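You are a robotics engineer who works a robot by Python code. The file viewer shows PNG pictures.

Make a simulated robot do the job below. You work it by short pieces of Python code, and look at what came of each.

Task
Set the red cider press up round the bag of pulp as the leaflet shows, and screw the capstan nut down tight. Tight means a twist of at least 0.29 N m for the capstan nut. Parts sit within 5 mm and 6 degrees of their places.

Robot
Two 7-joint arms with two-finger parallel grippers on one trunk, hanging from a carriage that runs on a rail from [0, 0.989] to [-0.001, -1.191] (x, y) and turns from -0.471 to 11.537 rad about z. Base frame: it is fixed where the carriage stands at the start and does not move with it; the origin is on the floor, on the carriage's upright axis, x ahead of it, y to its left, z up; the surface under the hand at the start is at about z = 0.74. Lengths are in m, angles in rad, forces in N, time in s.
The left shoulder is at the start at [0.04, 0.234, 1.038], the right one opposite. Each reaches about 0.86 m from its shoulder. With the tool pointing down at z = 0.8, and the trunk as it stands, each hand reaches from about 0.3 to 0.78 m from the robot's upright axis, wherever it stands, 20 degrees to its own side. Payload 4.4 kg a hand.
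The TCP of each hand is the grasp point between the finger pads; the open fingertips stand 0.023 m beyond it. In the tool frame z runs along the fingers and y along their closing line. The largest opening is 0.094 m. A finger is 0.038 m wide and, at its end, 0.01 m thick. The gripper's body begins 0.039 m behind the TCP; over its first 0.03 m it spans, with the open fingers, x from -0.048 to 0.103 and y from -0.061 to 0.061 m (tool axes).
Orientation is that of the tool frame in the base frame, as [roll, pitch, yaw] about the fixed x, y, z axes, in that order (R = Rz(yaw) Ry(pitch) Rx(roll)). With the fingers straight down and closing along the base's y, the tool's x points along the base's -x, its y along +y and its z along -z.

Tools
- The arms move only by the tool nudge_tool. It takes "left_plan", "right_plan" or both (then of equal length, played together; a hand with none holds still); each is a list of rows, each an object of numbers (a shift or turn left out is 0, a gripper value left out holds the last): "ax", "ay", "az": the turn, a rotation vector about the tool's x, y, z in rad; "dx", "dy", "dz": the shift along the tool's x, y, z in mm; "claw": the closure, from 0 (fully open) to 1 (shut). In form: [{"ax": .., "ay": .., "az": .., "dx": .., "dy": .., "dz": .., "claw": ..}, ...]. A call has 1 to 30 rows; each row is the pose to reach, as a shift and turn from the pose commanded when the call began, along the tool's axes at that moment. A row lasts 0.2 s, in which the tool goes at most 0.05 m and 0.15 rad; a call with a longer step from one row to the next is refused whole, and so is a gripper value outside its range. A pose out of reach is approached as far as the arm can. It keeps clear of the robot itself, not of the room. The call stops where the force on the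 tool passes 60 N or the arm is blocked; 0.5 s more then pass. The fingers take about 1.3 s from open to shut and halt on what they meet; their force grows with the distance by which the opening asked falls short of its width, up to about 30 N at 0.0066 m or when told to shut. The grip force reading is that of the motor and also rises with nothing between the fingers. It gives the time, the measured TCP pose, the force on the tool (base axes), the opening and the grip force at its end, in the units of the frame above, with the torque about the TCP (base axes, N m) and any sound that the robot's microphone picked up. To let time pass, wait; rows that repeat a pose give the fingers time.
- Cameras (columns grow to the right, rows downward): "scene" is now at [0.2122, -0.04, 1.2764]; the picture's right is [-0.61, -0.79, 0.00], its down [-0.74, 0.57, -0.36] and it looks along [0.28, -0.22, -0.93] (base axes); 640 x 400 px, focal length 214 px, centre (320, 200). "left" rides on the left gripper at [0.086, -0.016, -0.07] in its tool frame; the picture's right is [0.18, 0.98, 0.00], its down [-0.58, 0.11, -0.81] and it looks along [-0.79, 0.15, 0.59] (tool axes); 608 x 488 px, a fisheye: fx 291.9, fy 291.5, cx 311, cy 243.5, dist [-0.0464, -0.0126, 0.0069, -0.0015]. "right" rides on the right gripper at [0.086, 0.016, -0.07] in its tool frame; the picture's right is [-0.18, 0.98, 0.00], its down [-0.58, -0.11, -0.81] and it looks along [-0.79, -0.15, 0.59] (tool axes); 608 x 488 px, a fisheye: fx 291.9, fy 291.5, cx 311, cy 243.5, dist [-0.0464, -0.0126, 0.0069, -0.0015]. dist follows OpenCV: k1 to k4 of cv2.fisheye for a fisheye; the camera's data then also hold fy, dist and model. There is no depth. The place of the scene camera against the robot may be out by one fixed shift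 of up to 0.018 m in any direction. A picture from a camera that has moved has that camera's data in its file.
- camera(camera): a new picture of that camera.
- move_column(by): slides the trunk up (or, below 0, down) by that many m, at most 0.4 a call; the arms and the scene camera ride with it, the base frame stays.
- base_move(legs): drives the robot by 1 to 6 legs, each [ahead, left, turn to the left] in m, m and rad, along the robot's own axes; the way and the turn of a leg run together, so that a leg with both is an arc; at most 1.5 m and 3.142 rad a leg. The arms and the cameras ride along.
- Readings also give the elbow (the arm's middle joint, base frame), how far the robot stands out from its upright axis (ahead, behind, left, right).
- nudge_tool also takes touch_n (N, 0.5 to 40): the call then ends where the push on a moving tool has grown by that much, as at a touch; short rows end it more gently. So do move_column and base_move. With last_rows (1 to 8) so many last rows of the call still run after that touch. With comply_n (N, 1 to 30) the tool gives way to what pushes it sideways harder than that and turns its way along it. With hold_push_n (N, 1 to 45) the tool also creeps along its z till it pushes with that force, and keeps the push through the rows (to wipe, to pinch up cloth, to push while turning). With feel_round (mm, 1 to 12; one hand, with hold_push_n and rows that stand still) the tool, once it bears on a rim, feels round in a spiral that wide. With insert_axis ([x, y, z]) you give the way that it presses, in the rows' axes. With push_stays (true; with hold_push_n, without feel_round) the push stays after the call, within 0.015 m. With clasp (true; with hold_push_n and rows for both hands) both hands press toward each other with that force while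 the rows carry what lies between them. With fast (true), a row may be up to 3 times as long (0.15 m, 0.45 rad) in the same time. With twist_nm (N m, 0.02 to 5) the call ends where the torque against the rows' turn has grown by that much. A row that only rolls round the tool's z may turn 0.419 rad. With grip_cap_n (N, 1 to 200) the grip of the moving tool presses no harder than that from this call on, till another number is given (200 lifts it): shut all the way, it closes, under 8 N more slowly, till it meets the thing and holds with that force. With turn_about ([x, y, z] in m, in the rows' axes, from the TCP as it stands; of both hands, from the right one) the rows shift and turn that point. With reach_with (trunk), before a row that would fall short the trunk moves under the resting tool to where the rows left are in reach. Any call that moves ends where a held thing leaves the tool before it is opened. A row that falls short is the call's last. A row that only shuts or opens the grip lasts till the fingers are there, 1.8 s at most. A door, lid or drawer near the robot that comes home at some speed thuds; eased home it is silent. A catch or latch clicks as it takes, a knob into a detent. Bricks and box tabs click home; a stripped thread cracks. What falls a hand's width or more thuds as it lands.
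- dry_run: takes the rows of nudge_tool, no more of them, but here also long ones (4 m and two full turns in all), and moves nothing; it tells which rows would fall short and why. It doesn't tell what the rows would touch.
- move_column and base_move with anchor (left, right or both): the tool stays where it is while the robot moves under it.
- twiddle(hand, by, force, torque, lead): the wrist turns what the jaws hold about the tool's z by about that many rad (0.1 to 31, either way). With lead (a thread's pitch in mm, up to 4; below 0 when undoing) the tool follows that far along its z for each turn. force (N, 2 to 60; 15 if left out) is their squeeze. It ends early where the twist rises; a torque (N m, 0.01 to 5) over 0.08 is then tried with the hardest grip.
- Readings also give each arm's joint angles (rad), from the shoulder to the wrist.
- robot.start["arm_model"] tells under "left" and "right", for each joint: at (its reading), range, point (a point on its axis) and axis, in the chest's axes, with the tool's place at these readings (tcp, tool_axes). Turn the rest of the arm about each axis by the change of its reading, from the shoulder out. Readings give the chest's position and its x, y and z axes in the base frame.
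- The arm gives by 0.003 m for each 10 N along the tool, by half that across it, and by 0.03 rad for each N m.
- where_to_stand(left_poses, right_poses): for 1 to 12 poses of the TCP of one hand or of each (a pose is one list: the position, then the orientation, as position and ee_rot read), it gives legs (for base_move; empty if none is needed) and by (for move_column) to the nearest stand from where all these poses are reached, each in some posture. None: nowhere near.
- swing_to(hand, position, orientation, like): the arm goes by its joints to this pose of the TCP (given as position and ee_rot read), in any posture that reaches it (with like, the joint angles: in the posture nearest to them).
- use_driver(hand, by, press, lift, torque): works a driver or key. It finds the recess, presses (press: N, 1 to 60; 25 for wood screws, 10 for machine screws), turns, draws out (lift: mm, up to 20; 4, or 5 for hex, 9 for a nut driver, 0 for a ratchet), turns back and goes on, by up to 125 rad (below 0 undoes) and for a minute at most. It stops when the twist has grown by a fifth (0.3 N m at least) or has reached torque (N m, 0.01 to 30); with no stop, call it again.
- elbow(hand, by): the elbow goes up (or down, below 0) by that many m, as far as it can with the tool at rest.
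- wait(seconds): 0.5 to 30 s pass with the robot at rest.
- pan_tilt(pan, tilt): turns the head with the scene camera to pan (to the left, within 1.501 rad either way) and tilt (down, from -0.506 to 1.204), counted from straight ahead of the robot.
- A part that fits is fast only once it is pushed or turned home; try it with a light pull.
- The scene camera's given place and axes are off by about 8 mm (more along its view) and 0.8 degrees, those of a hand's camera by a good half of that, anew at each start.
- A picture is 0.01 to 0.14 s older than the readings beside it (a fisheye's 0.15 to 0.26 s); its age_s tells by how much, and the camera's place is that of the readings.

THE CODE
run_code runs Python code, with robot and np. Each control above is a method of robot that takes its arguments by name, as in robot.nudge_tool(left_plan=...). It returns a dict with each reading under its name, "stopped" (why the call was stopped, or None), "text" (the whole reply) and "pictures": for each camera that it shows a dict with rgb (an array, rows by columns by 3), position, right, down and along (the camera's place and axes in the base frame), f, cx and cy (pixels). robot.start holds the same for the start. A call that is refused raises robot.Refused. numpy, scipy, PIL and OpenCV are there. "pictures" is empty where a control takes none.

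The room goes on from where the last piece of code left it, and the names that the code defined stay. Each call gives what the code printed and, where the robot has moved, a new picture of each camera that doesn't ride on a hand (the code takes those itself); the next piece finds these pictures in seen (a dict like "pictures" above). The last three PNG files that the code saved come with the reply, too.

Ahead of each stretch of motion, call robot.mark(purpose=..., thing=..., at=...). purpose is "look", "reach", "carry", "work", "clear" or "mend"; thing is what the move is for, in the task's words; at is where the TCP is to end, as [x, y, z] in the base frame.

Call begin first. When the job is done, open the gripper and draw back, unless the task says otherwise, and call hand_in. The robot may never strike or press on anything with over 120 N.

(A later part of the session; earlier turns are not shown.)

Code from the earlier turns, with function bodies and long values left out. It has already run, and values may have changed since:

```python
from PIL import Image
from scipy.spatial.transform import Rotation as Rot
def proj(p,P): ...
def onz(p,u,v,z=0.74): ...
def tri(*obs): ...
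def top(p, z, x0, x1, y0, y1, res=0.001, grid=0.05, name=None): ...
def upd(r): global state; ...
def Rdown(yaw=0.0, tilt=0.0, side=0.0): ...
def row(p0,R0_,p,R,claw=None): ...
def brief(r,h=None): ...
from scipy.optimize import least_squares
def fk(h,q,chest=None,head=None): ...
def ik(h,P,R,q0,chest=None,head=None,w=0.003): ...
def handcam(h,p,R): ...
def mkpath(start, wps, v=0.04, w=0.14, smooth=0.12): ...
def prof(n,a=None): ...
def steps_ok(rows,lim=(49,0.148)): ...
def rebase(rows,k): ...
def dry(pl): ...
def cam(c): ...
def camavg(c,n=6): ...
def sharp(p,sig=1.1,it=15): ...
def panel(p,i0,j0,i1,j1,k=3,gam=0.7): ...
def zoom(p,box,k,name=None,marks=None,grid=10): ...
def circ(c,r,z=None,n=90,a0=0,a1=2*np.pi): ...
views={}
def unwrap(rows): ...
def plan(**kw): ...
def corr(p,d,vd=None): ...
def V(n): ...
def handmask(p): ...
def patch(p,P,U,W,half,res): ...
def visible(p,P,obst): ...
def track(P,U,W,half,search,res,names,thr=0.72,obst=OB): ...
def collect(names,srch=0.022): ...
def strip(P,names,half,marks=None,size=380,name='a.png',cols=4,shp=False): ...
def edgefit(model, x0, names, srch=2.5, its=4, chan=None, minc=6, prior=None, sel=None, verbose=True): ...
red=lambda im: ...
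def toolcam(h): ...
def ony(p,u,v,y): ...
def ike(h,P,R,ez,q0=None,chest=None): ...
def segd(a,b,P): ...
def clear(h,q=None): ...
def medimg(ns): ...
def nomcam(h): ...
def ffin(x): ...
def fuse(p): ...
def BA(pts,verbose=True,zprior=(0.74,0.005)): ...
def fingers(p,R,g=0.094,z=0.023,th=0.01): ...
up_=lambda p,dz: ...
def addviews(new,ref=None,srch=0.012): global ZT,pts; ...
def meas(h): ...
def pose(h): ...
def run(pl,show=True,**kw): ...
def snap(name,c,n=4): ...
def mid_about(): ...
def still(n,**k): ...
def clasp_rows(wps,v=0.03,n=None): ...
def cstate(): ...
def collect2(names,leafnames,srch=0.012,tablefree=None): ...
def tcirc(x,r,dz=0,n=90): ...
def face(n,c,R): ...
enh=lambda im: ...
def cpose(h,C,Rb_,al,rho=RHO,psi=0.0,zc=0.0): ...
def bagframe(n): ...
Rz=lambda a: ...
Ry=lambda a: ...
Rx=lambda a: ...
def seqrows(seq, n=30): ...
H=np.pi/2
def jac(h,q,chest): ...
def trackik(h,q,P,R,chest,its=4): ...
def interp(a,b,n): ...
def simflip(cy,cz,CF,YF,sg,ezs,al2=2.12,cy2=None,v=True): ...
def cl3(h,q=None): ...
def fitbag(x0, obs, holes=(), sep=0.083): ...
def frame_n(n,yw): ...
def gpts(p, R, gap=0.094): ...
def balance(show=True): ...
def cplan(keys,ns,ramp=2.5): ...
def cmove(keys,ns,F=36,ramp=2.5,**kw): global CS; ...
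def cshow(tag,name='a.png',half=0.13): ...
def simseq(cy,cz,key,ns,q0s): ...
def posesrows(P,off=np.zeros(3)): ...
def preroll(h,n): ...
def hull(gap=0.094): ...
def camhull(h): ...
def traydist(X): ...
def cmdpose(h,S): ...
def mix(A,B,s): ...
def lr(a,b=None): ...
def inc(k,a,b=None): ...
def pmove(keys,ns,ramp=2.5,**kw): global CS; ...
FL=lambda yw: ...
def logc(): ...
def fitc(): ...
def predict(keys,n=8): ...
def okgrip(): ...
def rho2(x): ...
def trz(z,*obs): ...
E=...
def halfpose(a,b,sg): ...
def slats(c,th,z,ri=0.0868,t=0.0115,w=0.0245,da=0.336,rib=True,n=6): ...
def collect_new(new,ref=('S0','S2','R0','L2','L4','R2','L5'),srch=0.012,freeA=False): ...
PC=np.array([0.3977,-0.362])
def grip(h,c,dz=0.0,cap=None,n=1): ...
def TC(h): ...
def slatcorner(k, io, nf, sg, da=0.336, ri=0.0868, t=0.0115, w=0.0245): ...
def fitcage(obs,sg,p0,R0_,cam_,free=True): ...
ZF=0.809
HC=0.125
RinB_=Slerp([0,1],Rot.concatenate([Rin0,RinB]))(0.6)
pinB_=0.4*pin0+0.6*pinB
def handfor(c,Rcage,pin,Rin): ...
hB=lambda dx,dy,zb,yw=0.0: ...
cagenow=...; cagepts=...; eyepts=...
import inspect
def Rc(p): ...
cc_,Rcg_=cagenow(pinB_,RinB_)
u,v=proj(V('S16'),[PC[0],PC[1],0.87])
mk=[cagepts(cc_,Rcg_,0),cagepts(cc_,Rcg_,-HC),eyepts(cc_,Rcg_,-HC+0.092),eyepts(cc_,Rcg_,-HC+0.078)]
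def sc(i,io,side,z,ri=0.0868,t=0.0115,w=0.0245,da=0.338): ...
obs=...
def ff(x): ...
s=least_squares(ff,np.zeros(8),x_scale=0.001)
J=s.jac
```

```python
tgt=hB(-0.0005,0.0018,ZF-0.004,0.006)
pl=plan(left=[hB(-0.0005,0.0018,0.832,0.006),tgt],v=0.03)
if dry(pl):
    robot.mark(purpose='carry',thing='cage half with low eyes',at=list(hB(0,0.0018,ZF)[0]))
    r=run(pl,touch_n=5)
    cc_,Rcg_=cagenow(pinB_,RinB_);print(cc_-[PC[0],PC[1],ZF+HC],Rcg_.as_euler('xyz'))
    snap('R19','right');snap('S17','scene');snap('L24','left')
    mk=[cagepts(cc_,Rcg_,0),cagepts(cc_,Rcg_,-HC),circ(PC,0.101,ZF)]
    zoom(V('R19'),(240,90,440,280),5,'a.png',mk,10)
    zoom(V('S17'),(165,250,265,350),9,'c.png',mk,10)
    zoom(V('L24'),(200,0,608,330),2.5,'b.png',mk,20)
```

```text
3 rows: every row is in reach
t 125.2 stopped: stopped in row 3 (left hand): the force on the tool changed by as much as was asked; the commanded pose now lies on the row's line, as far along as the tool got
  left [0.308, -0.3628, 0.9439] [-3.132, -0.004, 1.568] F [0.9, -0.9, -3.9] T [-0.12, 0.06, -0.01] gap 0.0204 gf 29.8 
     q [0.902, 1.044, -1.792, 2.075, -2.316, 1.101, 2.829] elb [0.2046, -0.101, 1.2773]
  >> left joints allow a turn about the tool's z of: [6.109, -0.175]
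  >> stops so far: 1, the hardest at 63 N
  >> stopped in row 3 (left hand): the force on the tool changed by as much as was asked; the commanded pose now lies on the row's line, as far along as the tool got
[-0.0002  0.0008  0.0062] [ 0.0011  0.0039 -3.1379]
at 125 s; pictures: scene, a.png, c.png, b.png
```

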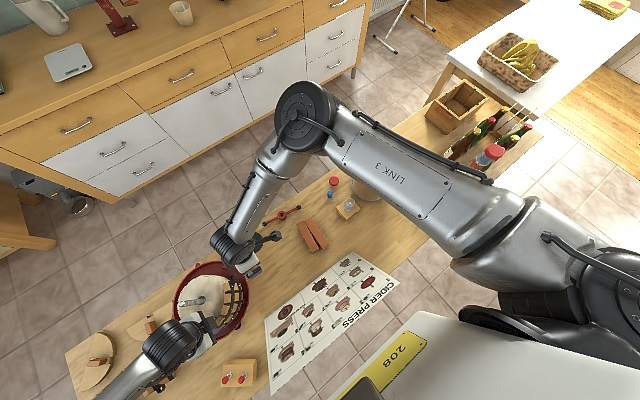

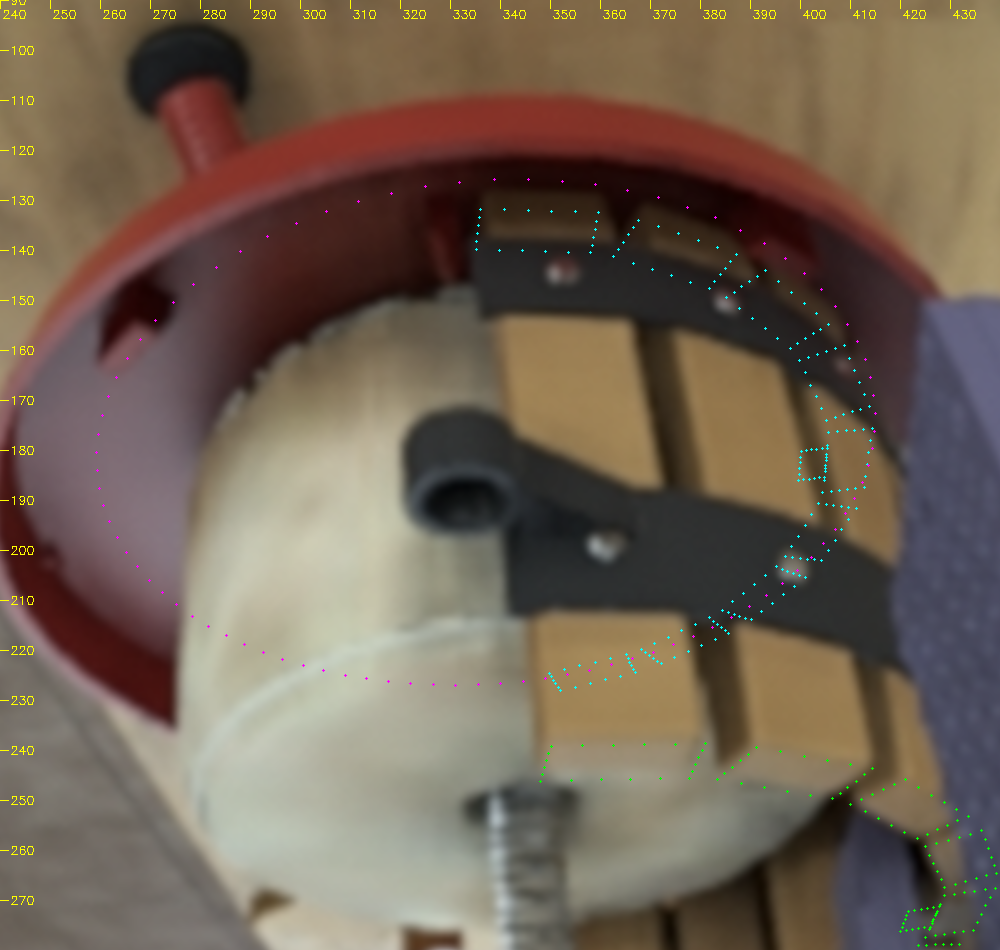

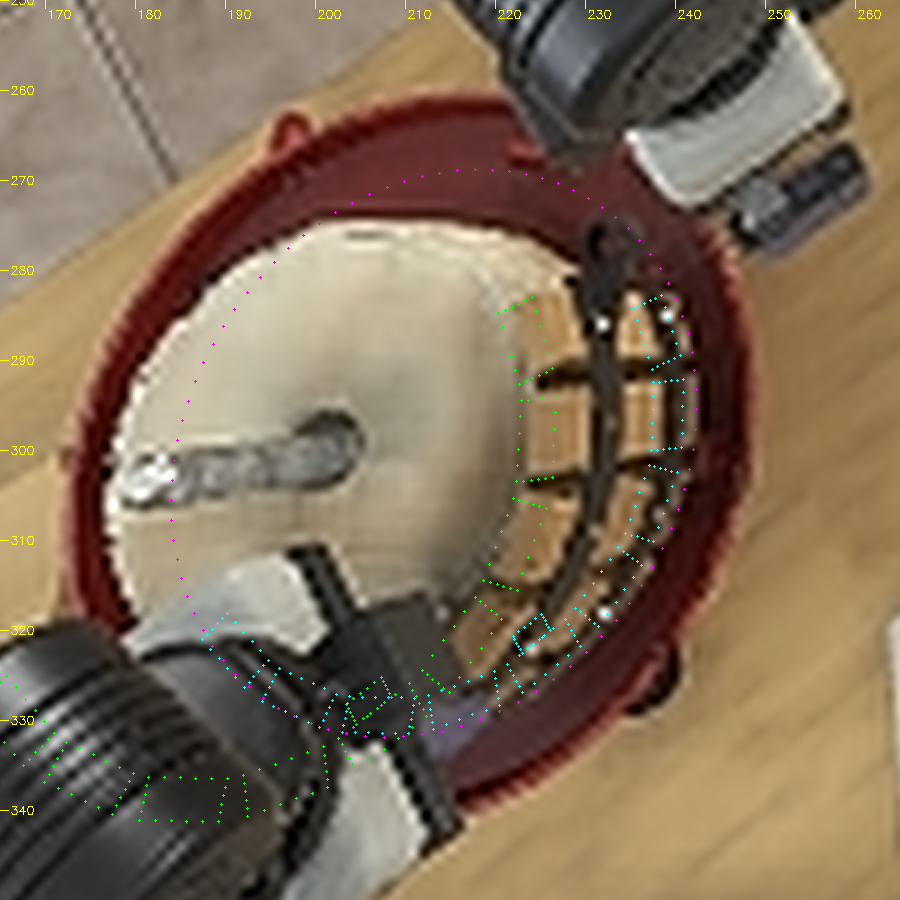

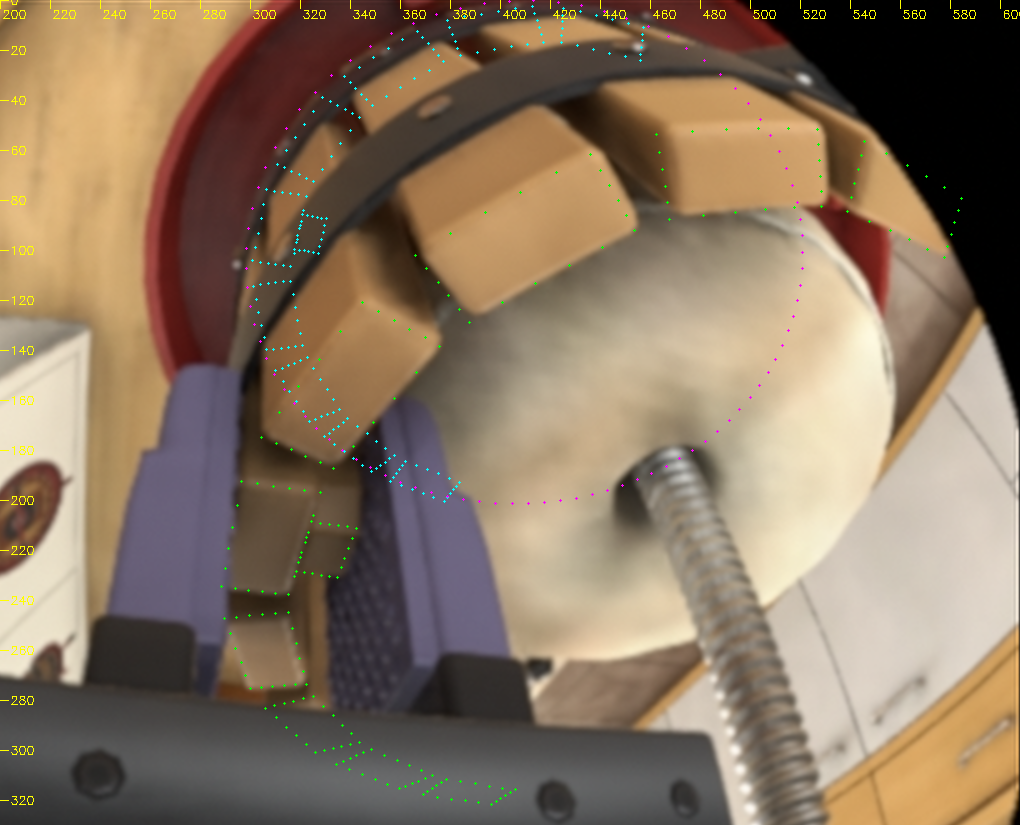

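```python
robot.mark(purpose='work',thing='cage half with low eyes',at=[0.308,-0.3628,0.94])
rows=[dict(dx=0.,dy=0.,dz=float(z),ax=0.,ay=0.,az=0.) for z in (1.5,3,4.5,6,6,6)]
r=run({'left_plan':rows},touch_n=11)
cc_,Rcg_=cagenow(pinB_,RinB_);print(cc_-[PC[0],PC[1],ZF+HC],Rcg_.as_euler('xyz'))
snap('R20','right');snap('L25','left')
mk=[cagepts(cc_,Rcg_,0),cagepts(cc_,Rcg_,-HC),circ(PC,0.101,ZF)]
a=zoom(V('R19'),(310,105,430,260),5,None,None,10);b=zoom(V('R20'),(310,105,430,260),5,None,None,10)
Image.fromarray(np.hstack([enh(a) if False else a,b])).save('a.png')
g=lambda im:(255*(im/255.)**0.5).astype(np.uint8)
Image.fromarray(np.hstack([g(zoom(V('R19'),(310,110,420,180),6,None,None,10)),g(zoom(V('R20'),(310,110,420,180),6,None,None,10))])).save('b.png')
```

```text
t 126.8 stopped: stopped in row 5 (left hand): the force on the tool changed by as much as was asked; the commanded pose now lies on the row's line, as far along as the tool got
  left [0.3062, -0.3627, 0.9429] [-3.136, -0.005, 1.568] F [-0.1, 0.6, -5.4] T [0.03, 0.17, -0.01] gap 0.0204 gf 30.1 
     q [0.895, 1.045, -1.789, 2.077, -2.327, 1.1, 2.831] elb [0.2046, -0.103, 1.2762]
  >> left joints allow a turn about the tool's z of: [6.109, -0.175]
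  >> stops so far: 1, the hardest at 63 N
  >> stopped in row 5 (left hand): the force on the tool changed by as much as was asked; the commanded pose now lies on the row's line, as far along as the tool got
[-0.0012  0.0007  0.0057] [ 0.002   0.0077 -3.1376]
at 127 s; pictures: scene, a.png, b.png
```

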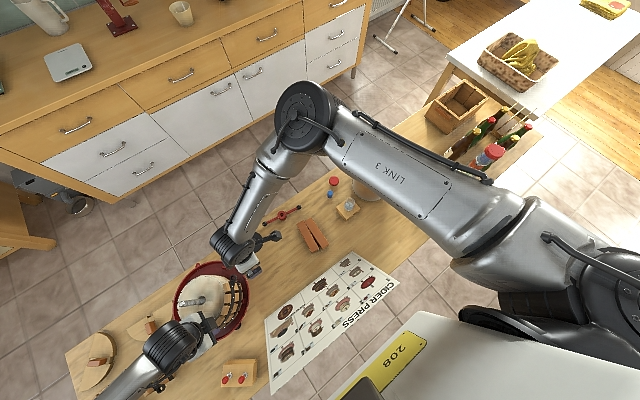

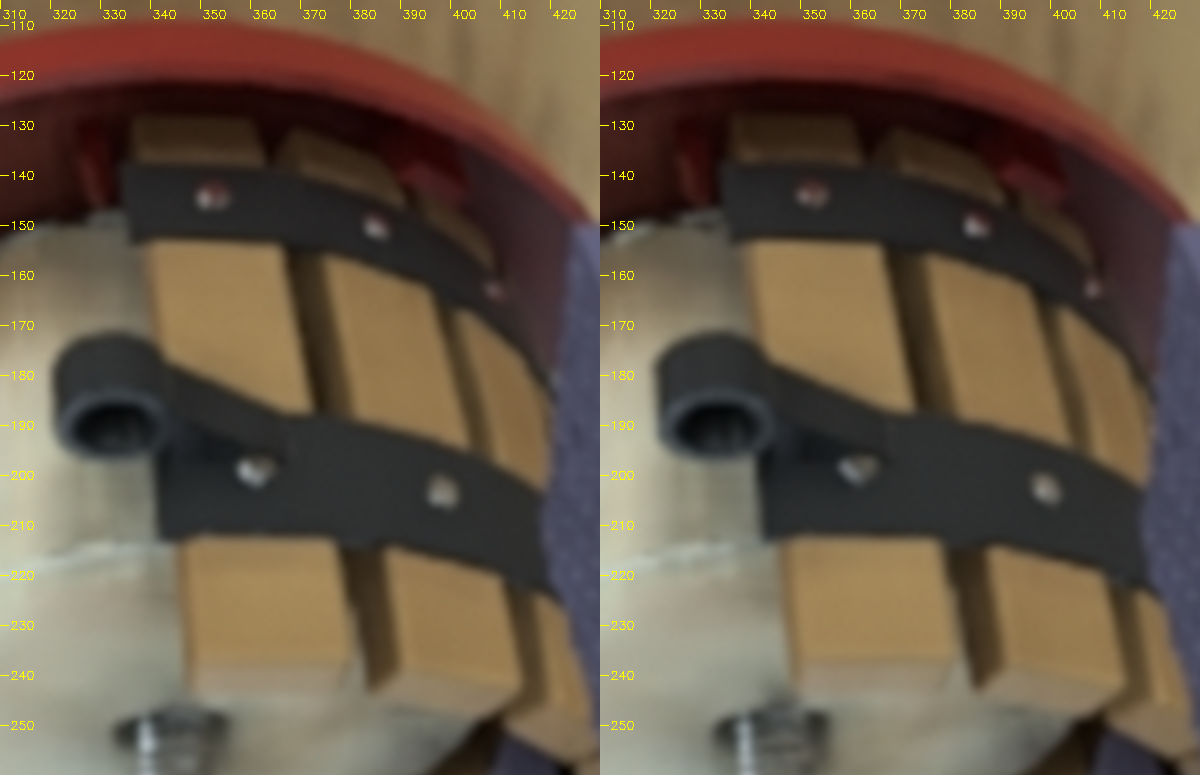

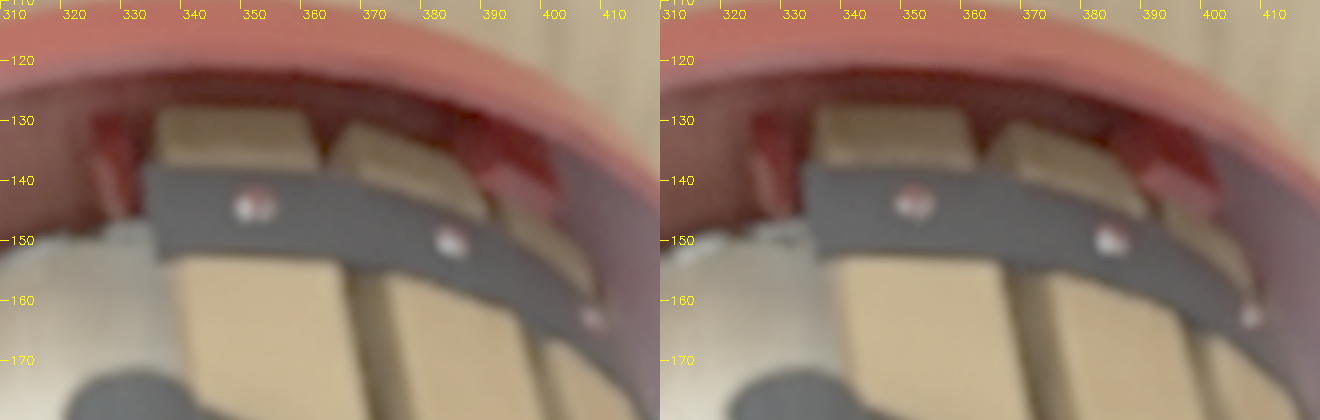

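```python
p,R=pose('left');pB_rel=p.copy()
RA=Rdown(-H)
gA=np.array([0.2686+0.089,-0.0223,0.871])
way=[(p+[0,0,0.045],RA),(np.array([0.315,-0.30,1.0]),RA),(np.array([0.35,-0.08,0.965]),RA),(gA+[0,0,0.045],RA)]
pl=plan(left=way,v=0.16)
dry(pl)
pl2=plan(left=way+[(gA,RA),(gA+[0.02,-0.02,0.12],RA),(np.array([0.515,-0.25,1.055]),RA),(np.array([0.51,-0.362,1.05]),RA),(np.array([0.487,-0.362,0.943]),RA)],v=0.2)
dry(pl2)
```

```text
11 rows: every row is in reach
30 rows: every row is in reach
at 127 s; pictures: scene
```

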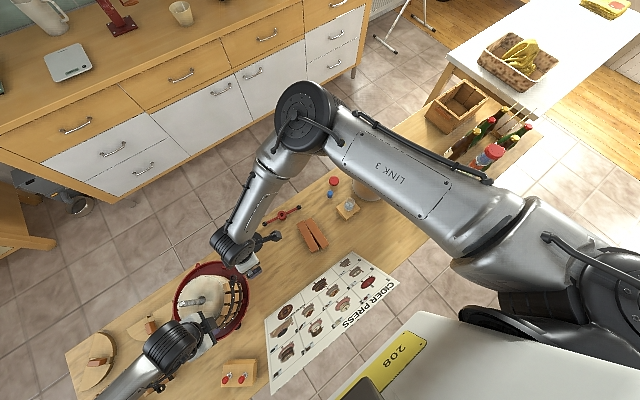

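```python
robot.mark(purpose='clear',thing='cage half with low eyes',at=list(p+[0,0,0.045]))
grip('left',0.47)
pl=plan(left=way,v=0.035)
robot.mark(purpose='reach',thing='cage half with high eyes',at=list(gA))
r=run(pl)
snap('R21','right');snap('L26','left');snap('S18','scene')
cA3=np.array([0.2686,-0.0224,0.867])
zoom(V('L26'),(0,0,608,400),1.8,'a.png',[slats(cA3,0.001,0.867,da=0.338)],20)
a=zoom(V('R20'),(310,105,430,260),5,None,None,10);b=zoom(V('R21'),(310,105,430,260),5,None,None,10)
Image.fromarray(np.hstack([a,b])).save('b.png')
cB3=np.array([PC[0],PC[1],0.938])
zoom(V('S18'),(165,250,265,350),9,'c.png',[slats(cB3,np.pi,0.938,da=0.338)],10)
```

```text
t 127.7 stopped: None
  left [0.3078, -0.3625, 0.9437] [-3.136, -0.005, 1.568] F [0.6, -0.1, 0.1] T [0.03, -0.01, 0.0] gap 0.0507 gf 0.1 
     q [0.895, 1.044, -1.789, 2.075, -2.327, 1.101, 2.833] elb [0.202, -0.104, 1.2733]
  >> left joints allow a turn about the tool's z of: [6.109, -0.175]
  >> stops so far: 1, the hardest at 63 N
t 130.7 stopped: None
  left [0.3585, -0.0204, 0.9164] [3.141, 0.003, 1.568] F [-0.4, -0.2, -0.2] T [-0.01, 0.01, 0.01] gap 0.0507 gf 0.0 
     q [0.871, 1.271, -1.733, 1.237, -1.477, 0.719, 1.51] elb [0.1452, -0.0642, 1.3206]
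  >> left joints allow a turn about the tool's z of: [4.538, -1.396]
  >> stops so far: 1, the hardest at 63 N
at 131 s; pictures: scene, a.png, b.png, c.png
```

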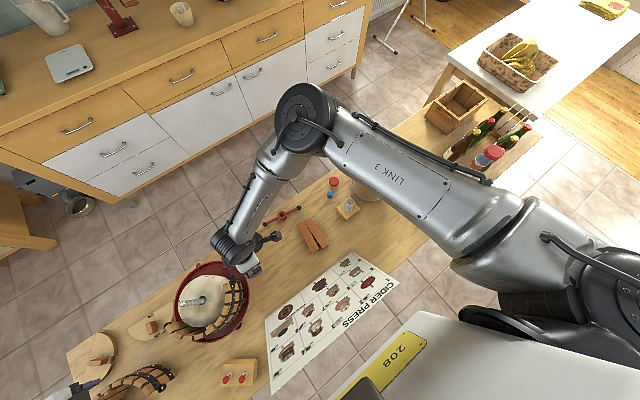

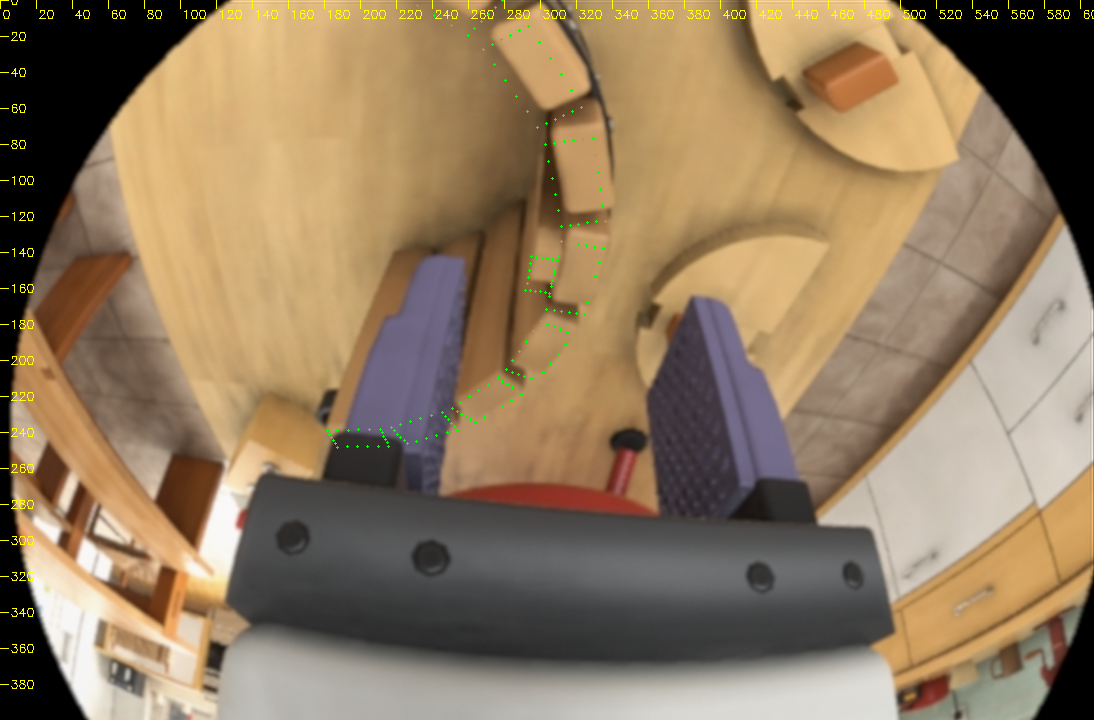

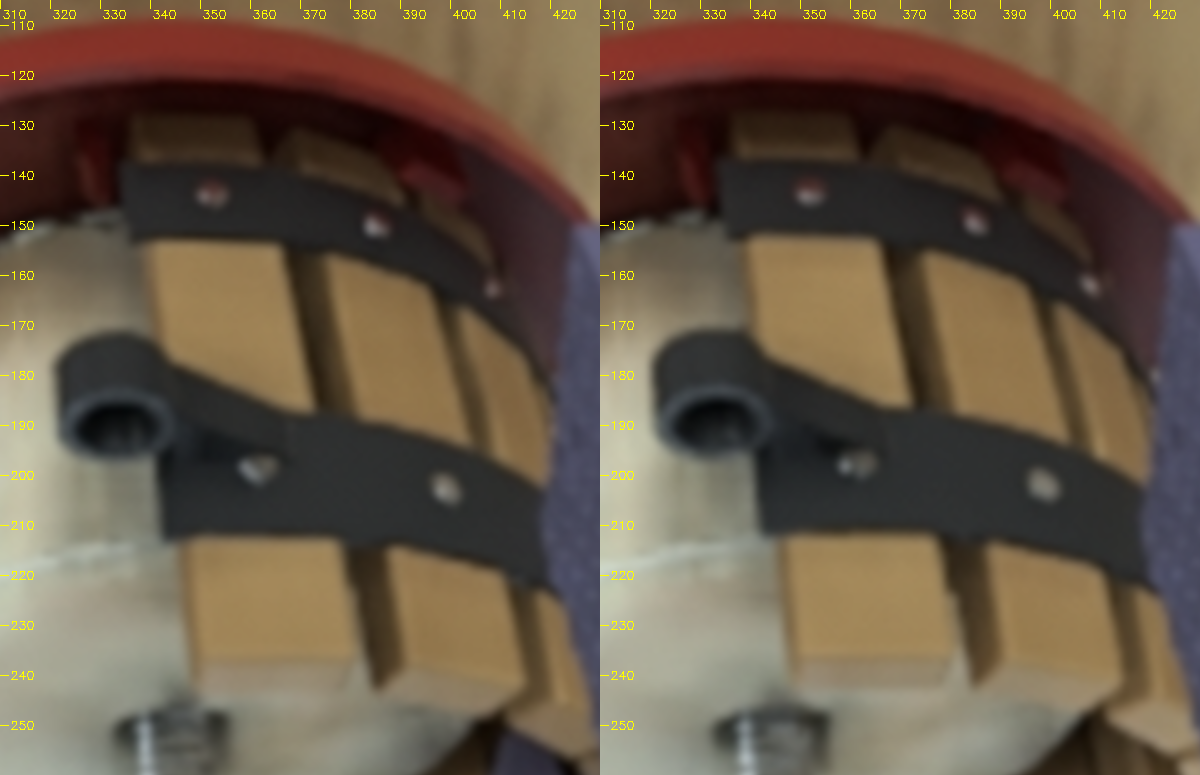

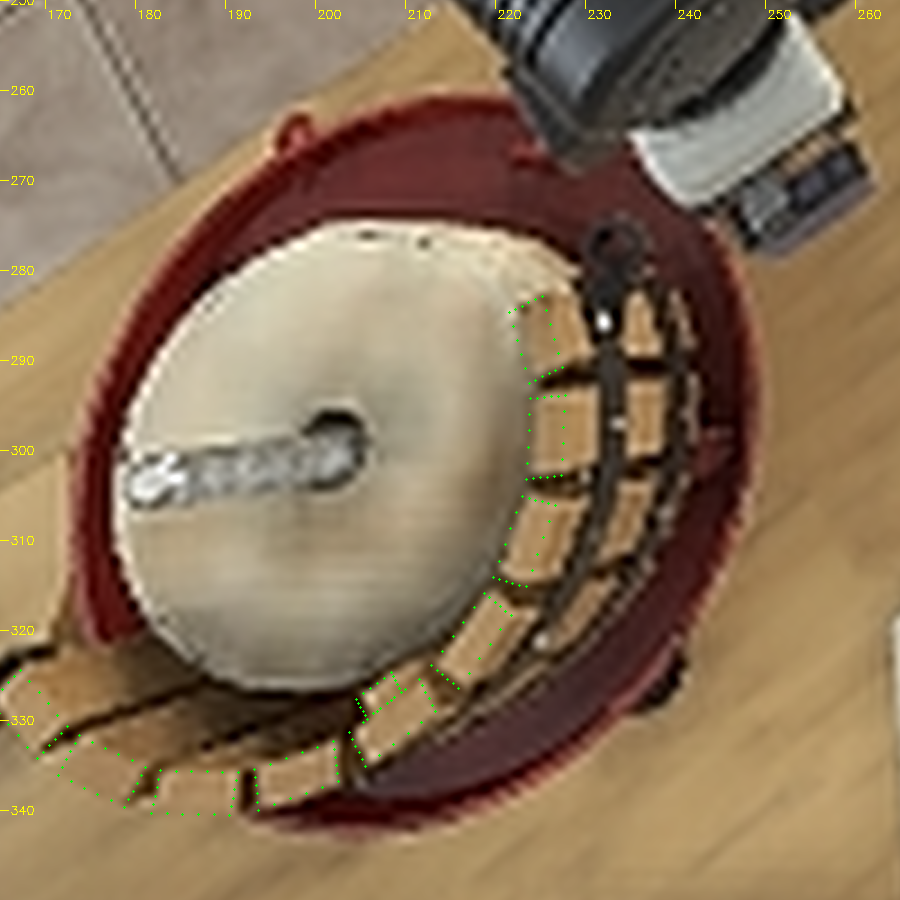

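```python
zoom(sharp(V('L26')),(240,0,360,250),4.5,'a.png',None,10)
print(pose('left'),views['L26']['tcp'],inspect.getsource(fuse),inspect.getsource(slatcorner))
u,v=proj(V('S18'),cA3);print(u,v)
zoom(V('S18'),(60,340,200,400),7,'c.png',[slats(cA3,0.001,0.867,da=0.338)],10)
```

```text
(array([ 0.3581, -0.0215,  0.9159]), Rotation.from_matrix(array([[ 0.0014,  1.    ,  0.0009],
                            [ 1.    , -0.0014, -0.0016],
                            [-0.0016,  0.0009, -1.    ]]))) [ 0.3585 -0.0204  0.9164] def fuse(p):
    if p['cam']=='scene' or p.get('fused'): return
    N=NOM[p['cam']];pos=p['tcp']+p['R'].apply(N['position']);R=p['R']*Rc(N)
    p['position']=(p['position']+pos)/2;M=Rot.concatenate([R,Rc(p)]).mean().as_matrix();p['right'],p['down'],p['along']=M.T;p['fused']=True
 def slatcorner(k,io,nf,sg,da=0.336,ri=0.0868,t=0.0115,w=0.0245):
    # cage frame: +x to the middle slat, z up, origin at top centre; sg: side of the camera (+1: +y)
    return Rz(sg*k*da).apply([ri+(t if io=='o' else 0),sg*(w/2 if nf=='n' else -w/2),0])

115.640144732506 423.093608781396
at 131 s; pictures: a.png, c.png
```

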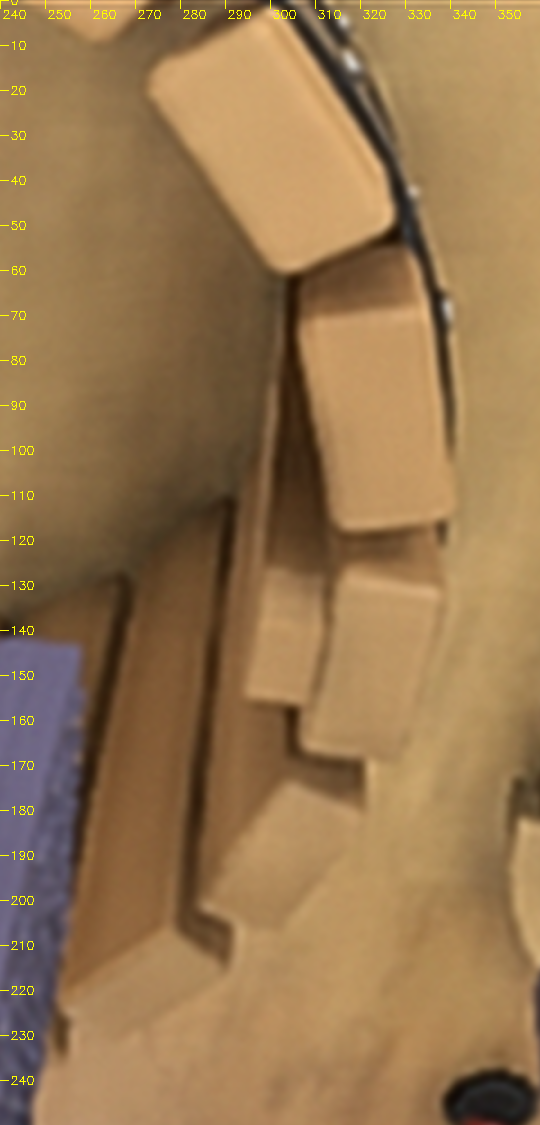

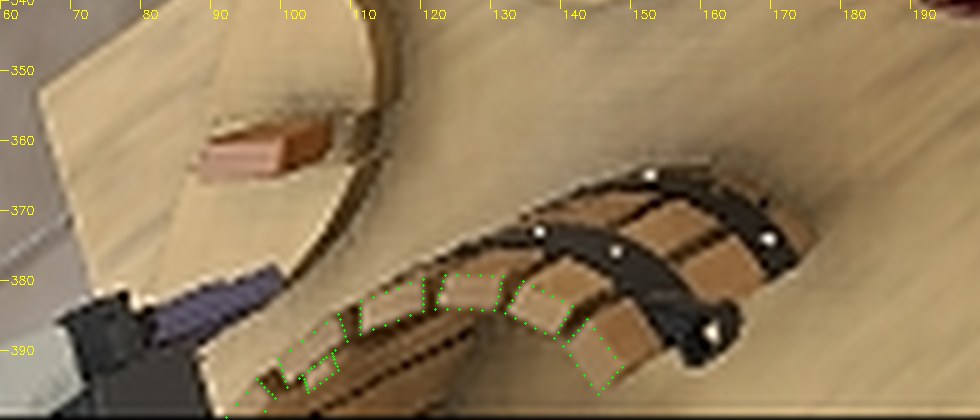

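```python
obsA=[(0,0,1,315,127),(0,1,1,338,131),(0,0,-1,306,166),(0,1,-1,328,169),(1,0,-1,314,118),(1,1,-1,342,114),(1,0,1,306,71),(1,1,1,334,68),(2,0,-1,302,62),(2,1,-1,329,50),(2,0,1,271,18),(2,1,1,299,2),(-1,0,1,304,173),(-1,1,1,322,180),(-1,0,-1,285,202),(-2,0,1,278,206),(-2,0,-1,252,222)]
def ff(x):
    X=np.array([x[:3]+Rz(x[3]).apply(sc(i,io,sd,0)) for i,io,sd,u,v in obsA])
    return (proj(V('L26'),X)-np.array([o[3:] for o in obsA])).ravel()
s=least_squares(ff,np.r_[cA3,0],x_scale=0.001);print(s.x.round(4),s.fun.round(1))
print('middle',s.x[:3]+Rz(s.x[3]).apply([0.089,0,0]))
def ff2(x): return ff(np.r_[x[:2],0.867,x[2]])
s2=least_squares(ff2,np.r_[cA3[:2],0],x_scale=0.001);print(s2.x.round(4),s2.fun.round(1))
print('middle',np.r_[s2.x[:2],0]+Rz(s2.x[2]).apply([0.089,0,0]))
```

```text
[ 0.2695 -0.0171  0.8684  0.0006] [ 0.3 -0.1  1.2 -0.1  0.5 -0.   0.1  0.1  1.5 -0.1 -1.5  1.1  0.7 -0.1  0.1 -0.4  0.6 -0.9 -1.4 -0.2  0.8 -1.2 -1.2  1.8 -0.6 -0.1 -0.1  0.9 -1.7 -1.1  0.4
 -0.4  0.2  1.2]
middle [ 0.3585 -0.0171  0.8684]
[ 0.2696 -0.0178  0.0004] [ 0.3 -0.4  0.9 -0.4  0.5 -0.7 -0.  -0.6  1.5 -0.3 -1.9  0.9  0.7  0.3 -0.2 -0.   0.7 -0.4 -1.6  0.4  1.3 -0.2 -1.1  3.  -0.6 -0.8 -0.2  0.1 -1.5 -2.   0.7
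 -1.4  0.6  0.2]
middle [ 0.3586 -0.0177  0.    ]
at 131 s; pictures: none, as the robot has not moved
```

```python
gA=np.array([0.3584,-0.0195,0.871])
robot.mark(purpose='reach',thing='cage half with high eyes',at=list(gA))
r=run(plan(left=[(gA,RA)],v=0.02),touch_n=8)
if not r['stopped']:
    r=grip('left',1.0)
    snap('L27','left')
    zoom(sharp(V('L27')),(100,0,420,300),3.3,'a.png',[slats([0.2695,-0.0178],0.0,0.868,da=0.338)],20)
```

```text
t 132.9 stopped: None
  left [0.3571, -0.0206, 0.8701] [-3.141, 0.002, 1.569] F [-0.1, 1.0, 0.8] T [0.02, 0.0, -0.01] gap 0.0507 gf 0.0 
     q [0.782, 1.166, -1.717, 1.08, -1.393, 0.656, 1.421] elb [0.163, -0.0814, 1.287]
  >> left joints allow a turn about the tool's z of: [4.363, -1.571]
  >> stops so far: 1, the hardest at 63 N
t 134.1 stopped: None
  left [0.3574, -0.0201, 0.8707] [3.138, -0.002, 1.57] F [0.8, -0.1, 0.8] T [-0.03, 0.03, 0.02] gap 0.0203 gf 29.7 
     q [0.784, 1.166, -1.721, 1.084, -1.401, 0.653, 1.429] elb [0.163, -0.0814, 1.287]
  >> left joints allow a turn about the tool's z of: [4.363, -1.571]
  >> stops so far: 1, the hardest at 63 N
at 134 s; pictures: scene, a.png
```

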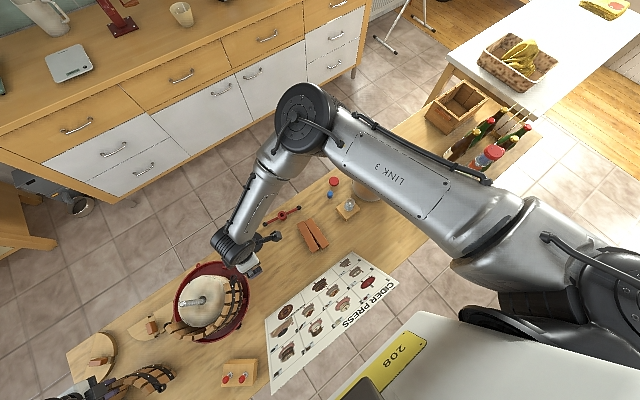

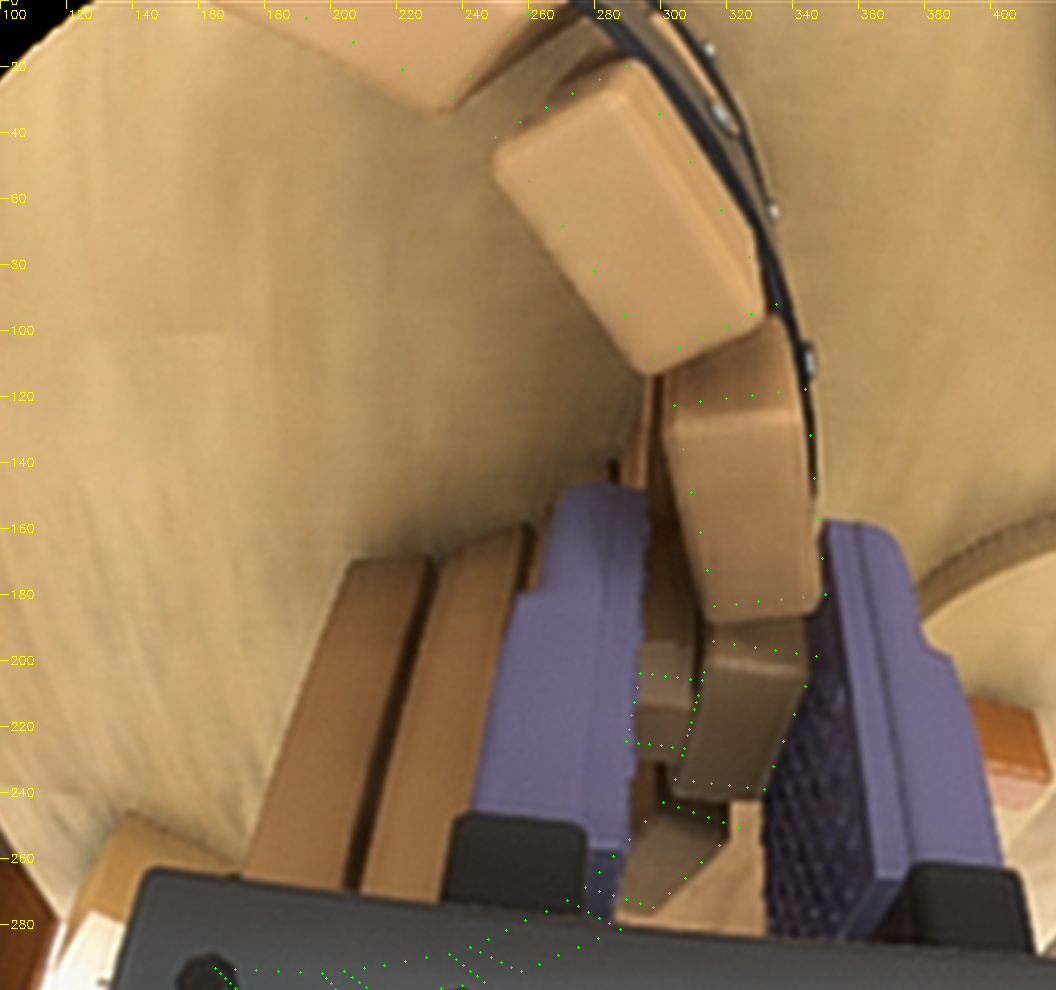

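```python
p,R=pose('left')
pinA_=R.inv().apply(np.array([0.2690,-0.0200,0.868])-p);RinA_=R.inv()*Rz(0.0);print(pinA_,RinA_.as_euler('xyz'))
hA=lambda dx,dy,zb,yw=0.0:handfor([PC[0]+dx,PC[1]+dy,zb+HC],Rz(yw),pinA_,RinA_)
ZF2=0.813
way=[(p+[0,0,0.05],R),(p+[0.04,-0.04,0.14],R),hA(0.04,0.15,0.93),hA(0.035,0.03,0.93),hA(0.025,0.0,0.905),hA(0.008,0,0.845)]
pl=plan(left=way,v=0.03)
if dry(pl):
    robot.mark(purpose='carry',thing='cage half with high eyes',at=list(hA(0,0,ZF2)[0]))
    r=run(pl)
    cc_,Rcg_=cagenow(pinA_,RinA_);print(cc_-[PC[0],PC[1],ZF2+HC],Rcg_.as_euler('xyz'))
    snap('R22','right');snap('S19','scene');snap('L28','left')
    mk=[cagepts(cc_,Rcg_,0),cagepts(cc_,Rcg_,-HC),eyepts(cc_,Rcg_,-HC+0.101)]
    zoom(V('R22'),(220,100,420,300),5,'a.png',mk,10)
    zoom(V('S19'),(150,245,265,350),9,'c.png',mk,10)
    zoom(V('L28'),(20,0,420,330),2.6,'b.png',mk,20)
```

```text
[ 0.0001 -0.0893  0.0021] [ 3.1416 -0.0016  1.5699]
21 rows: every row is in reach
t 138.8 stopped: None
  left [0.4957, -0.3612, 0.9728] [3.14, -0.001, 1.568] F [0.1, -0.5, -4.9] T [0.03, -0.15, 0.02] gap 0.0203 gf 29.5 
     q [1.124, 0.817, -1.719, 1.588, -1.918, 1.117, 2.447] elb [0.2898, -0.1587, 1.2884]
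  >> left joints allow a turn about the tool's z of: [5.411, -0.524]
  >> stops so far: 1, the hardest at 63 N
[0.0084 0.0003 0.0321] [ 0.0008  0.0002 -0.0003]
at 139 s; pictures: scene, a.png, c.png, b.png
```

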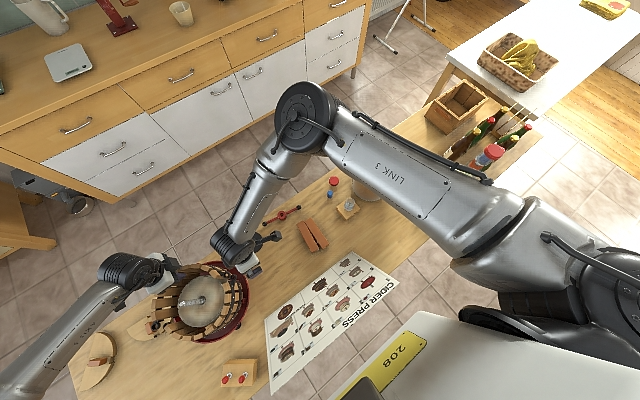

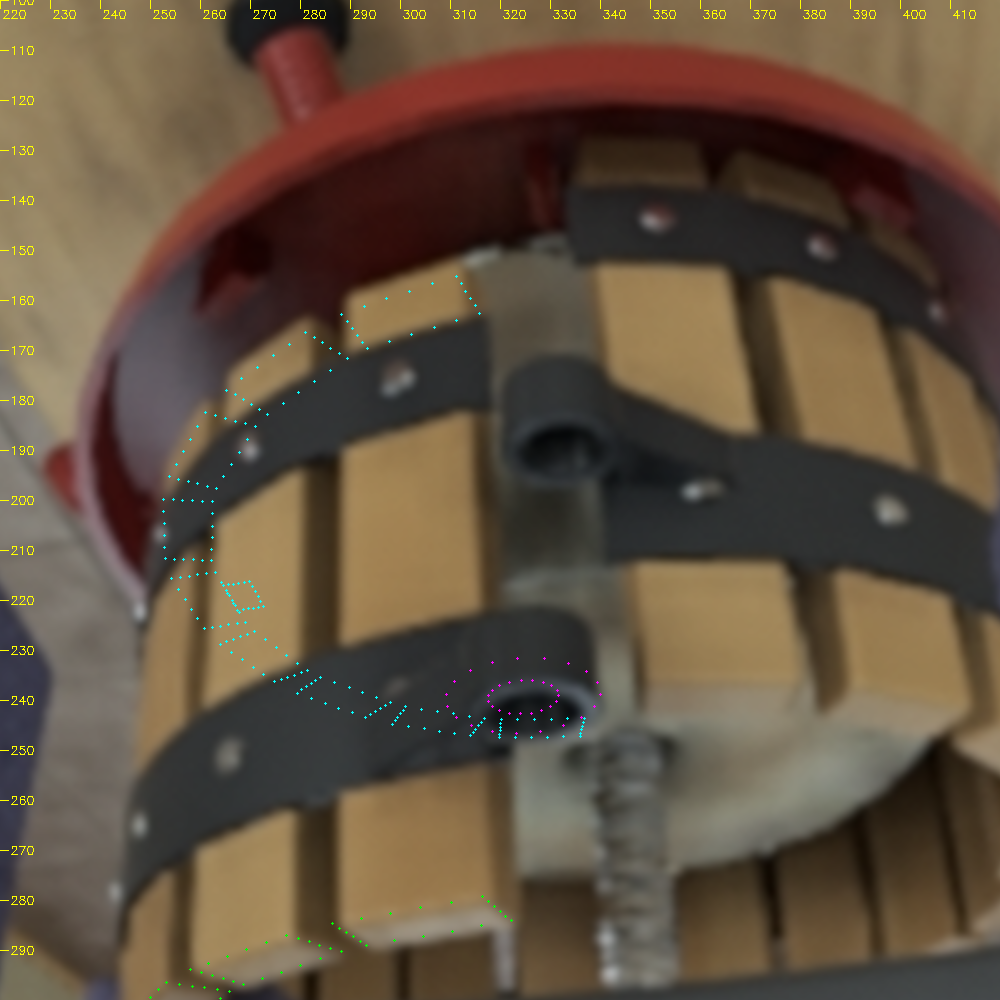

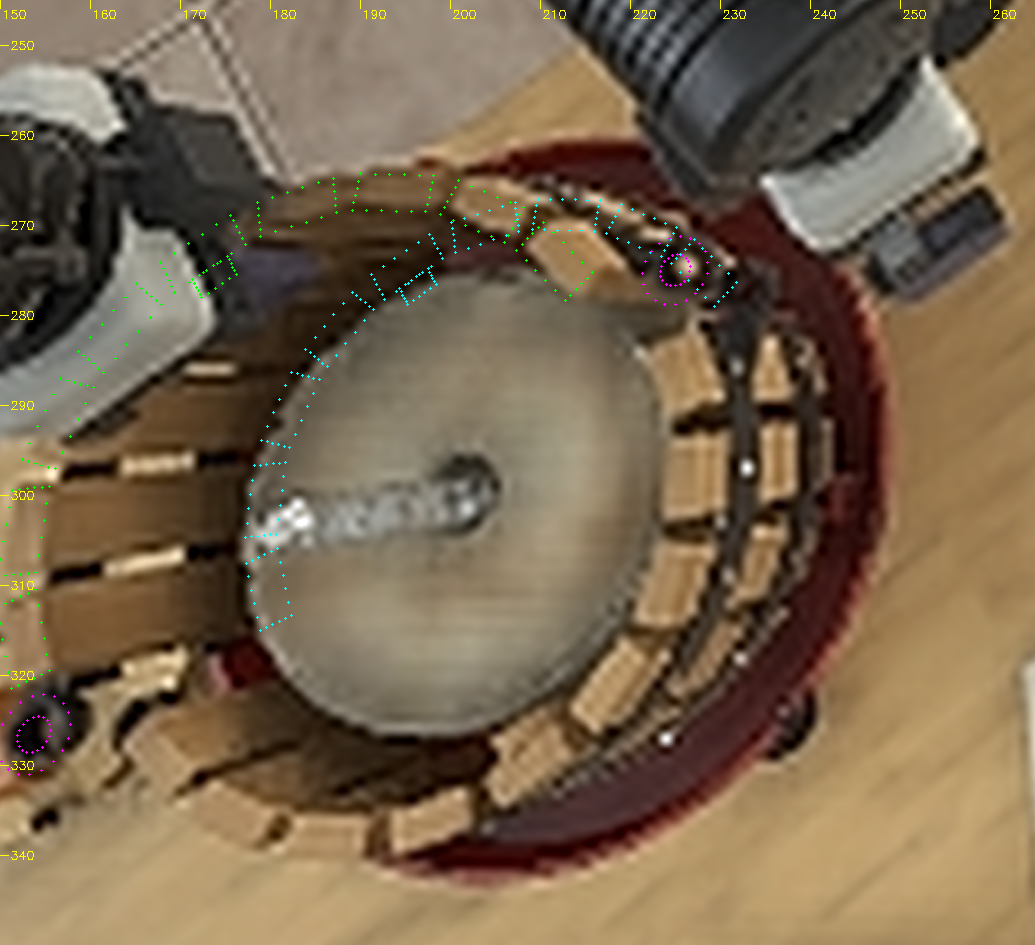

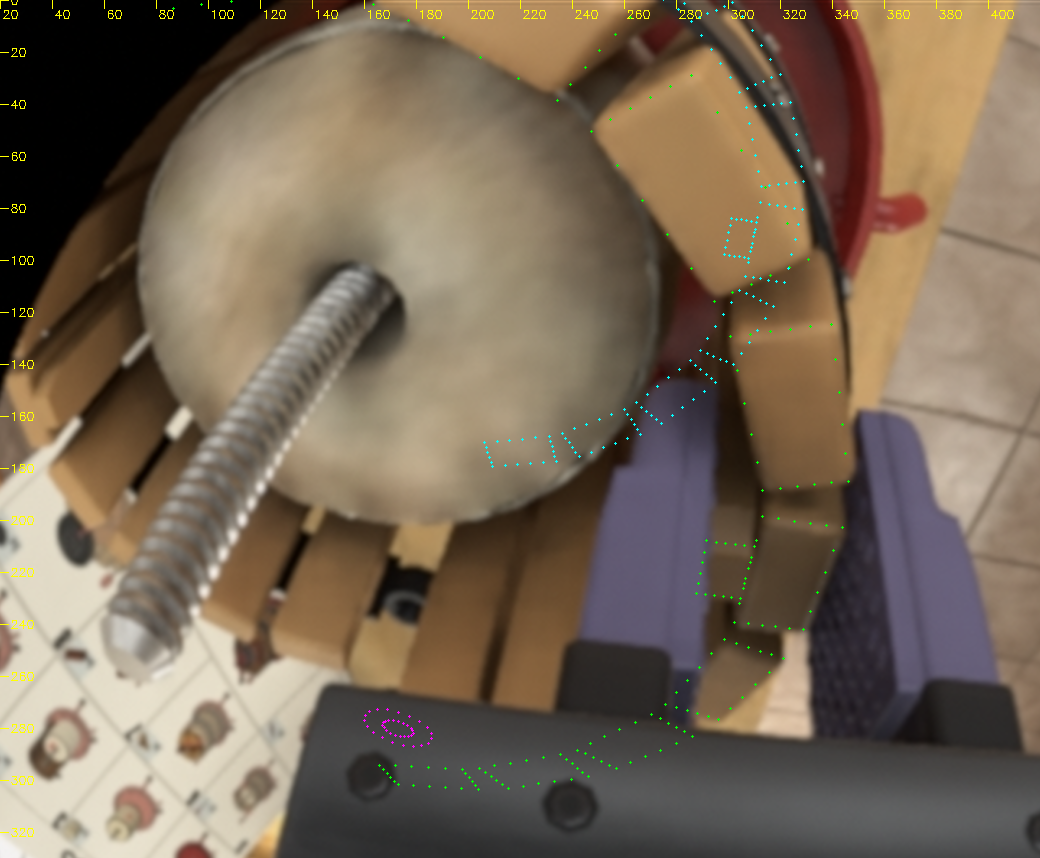

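```python
zB=0.898;zA=cc_[2]-HC+0.101
eBm=[PC[0],PC[1]-0.113,zB];eBp=[PC[0],PC[1]+0.113,zB]
eAm=cc_+Rcg_.apply([0,-0.113,-HC+0.101]);eAp=cc_+Rcg_.apply([0,0.113,-HC+0.101])
strip(eBm,['R22','S18','L28','S17'],0.022,[circ(eBm,0.005,n=16)],name='a.png',shp=True)
strip(eBp,['S18','S19','L26','R21'],0.025,[circ(eBp,0.005,n=16)],name='b.png',shp=True)
strip(eAm,['R22','S19'],0.022,[circ(eAm,0.005,n=16)],name='c1.png',shp=True,cols=2)
strip(eAp,['S19','L28'],0.022,[circ(eAp,0.005,n=16)],name='c2.png',shp=True,cols=2)
Image.fromarray(np.hstack([np.array(Image.open('c1.png')),np.array(Image.open('c2.png'))])).save('c.png')
Image.open('a.png').save('a.png');Image.open('b.png').save('b.png')
print(eAm,eAp)
```

```text
[ 0.406  -0.4746  0.946 ] [ 0.4061 -0.2486  0.9462]
at 139 s; pictures: c.png, a.png, b.png
```

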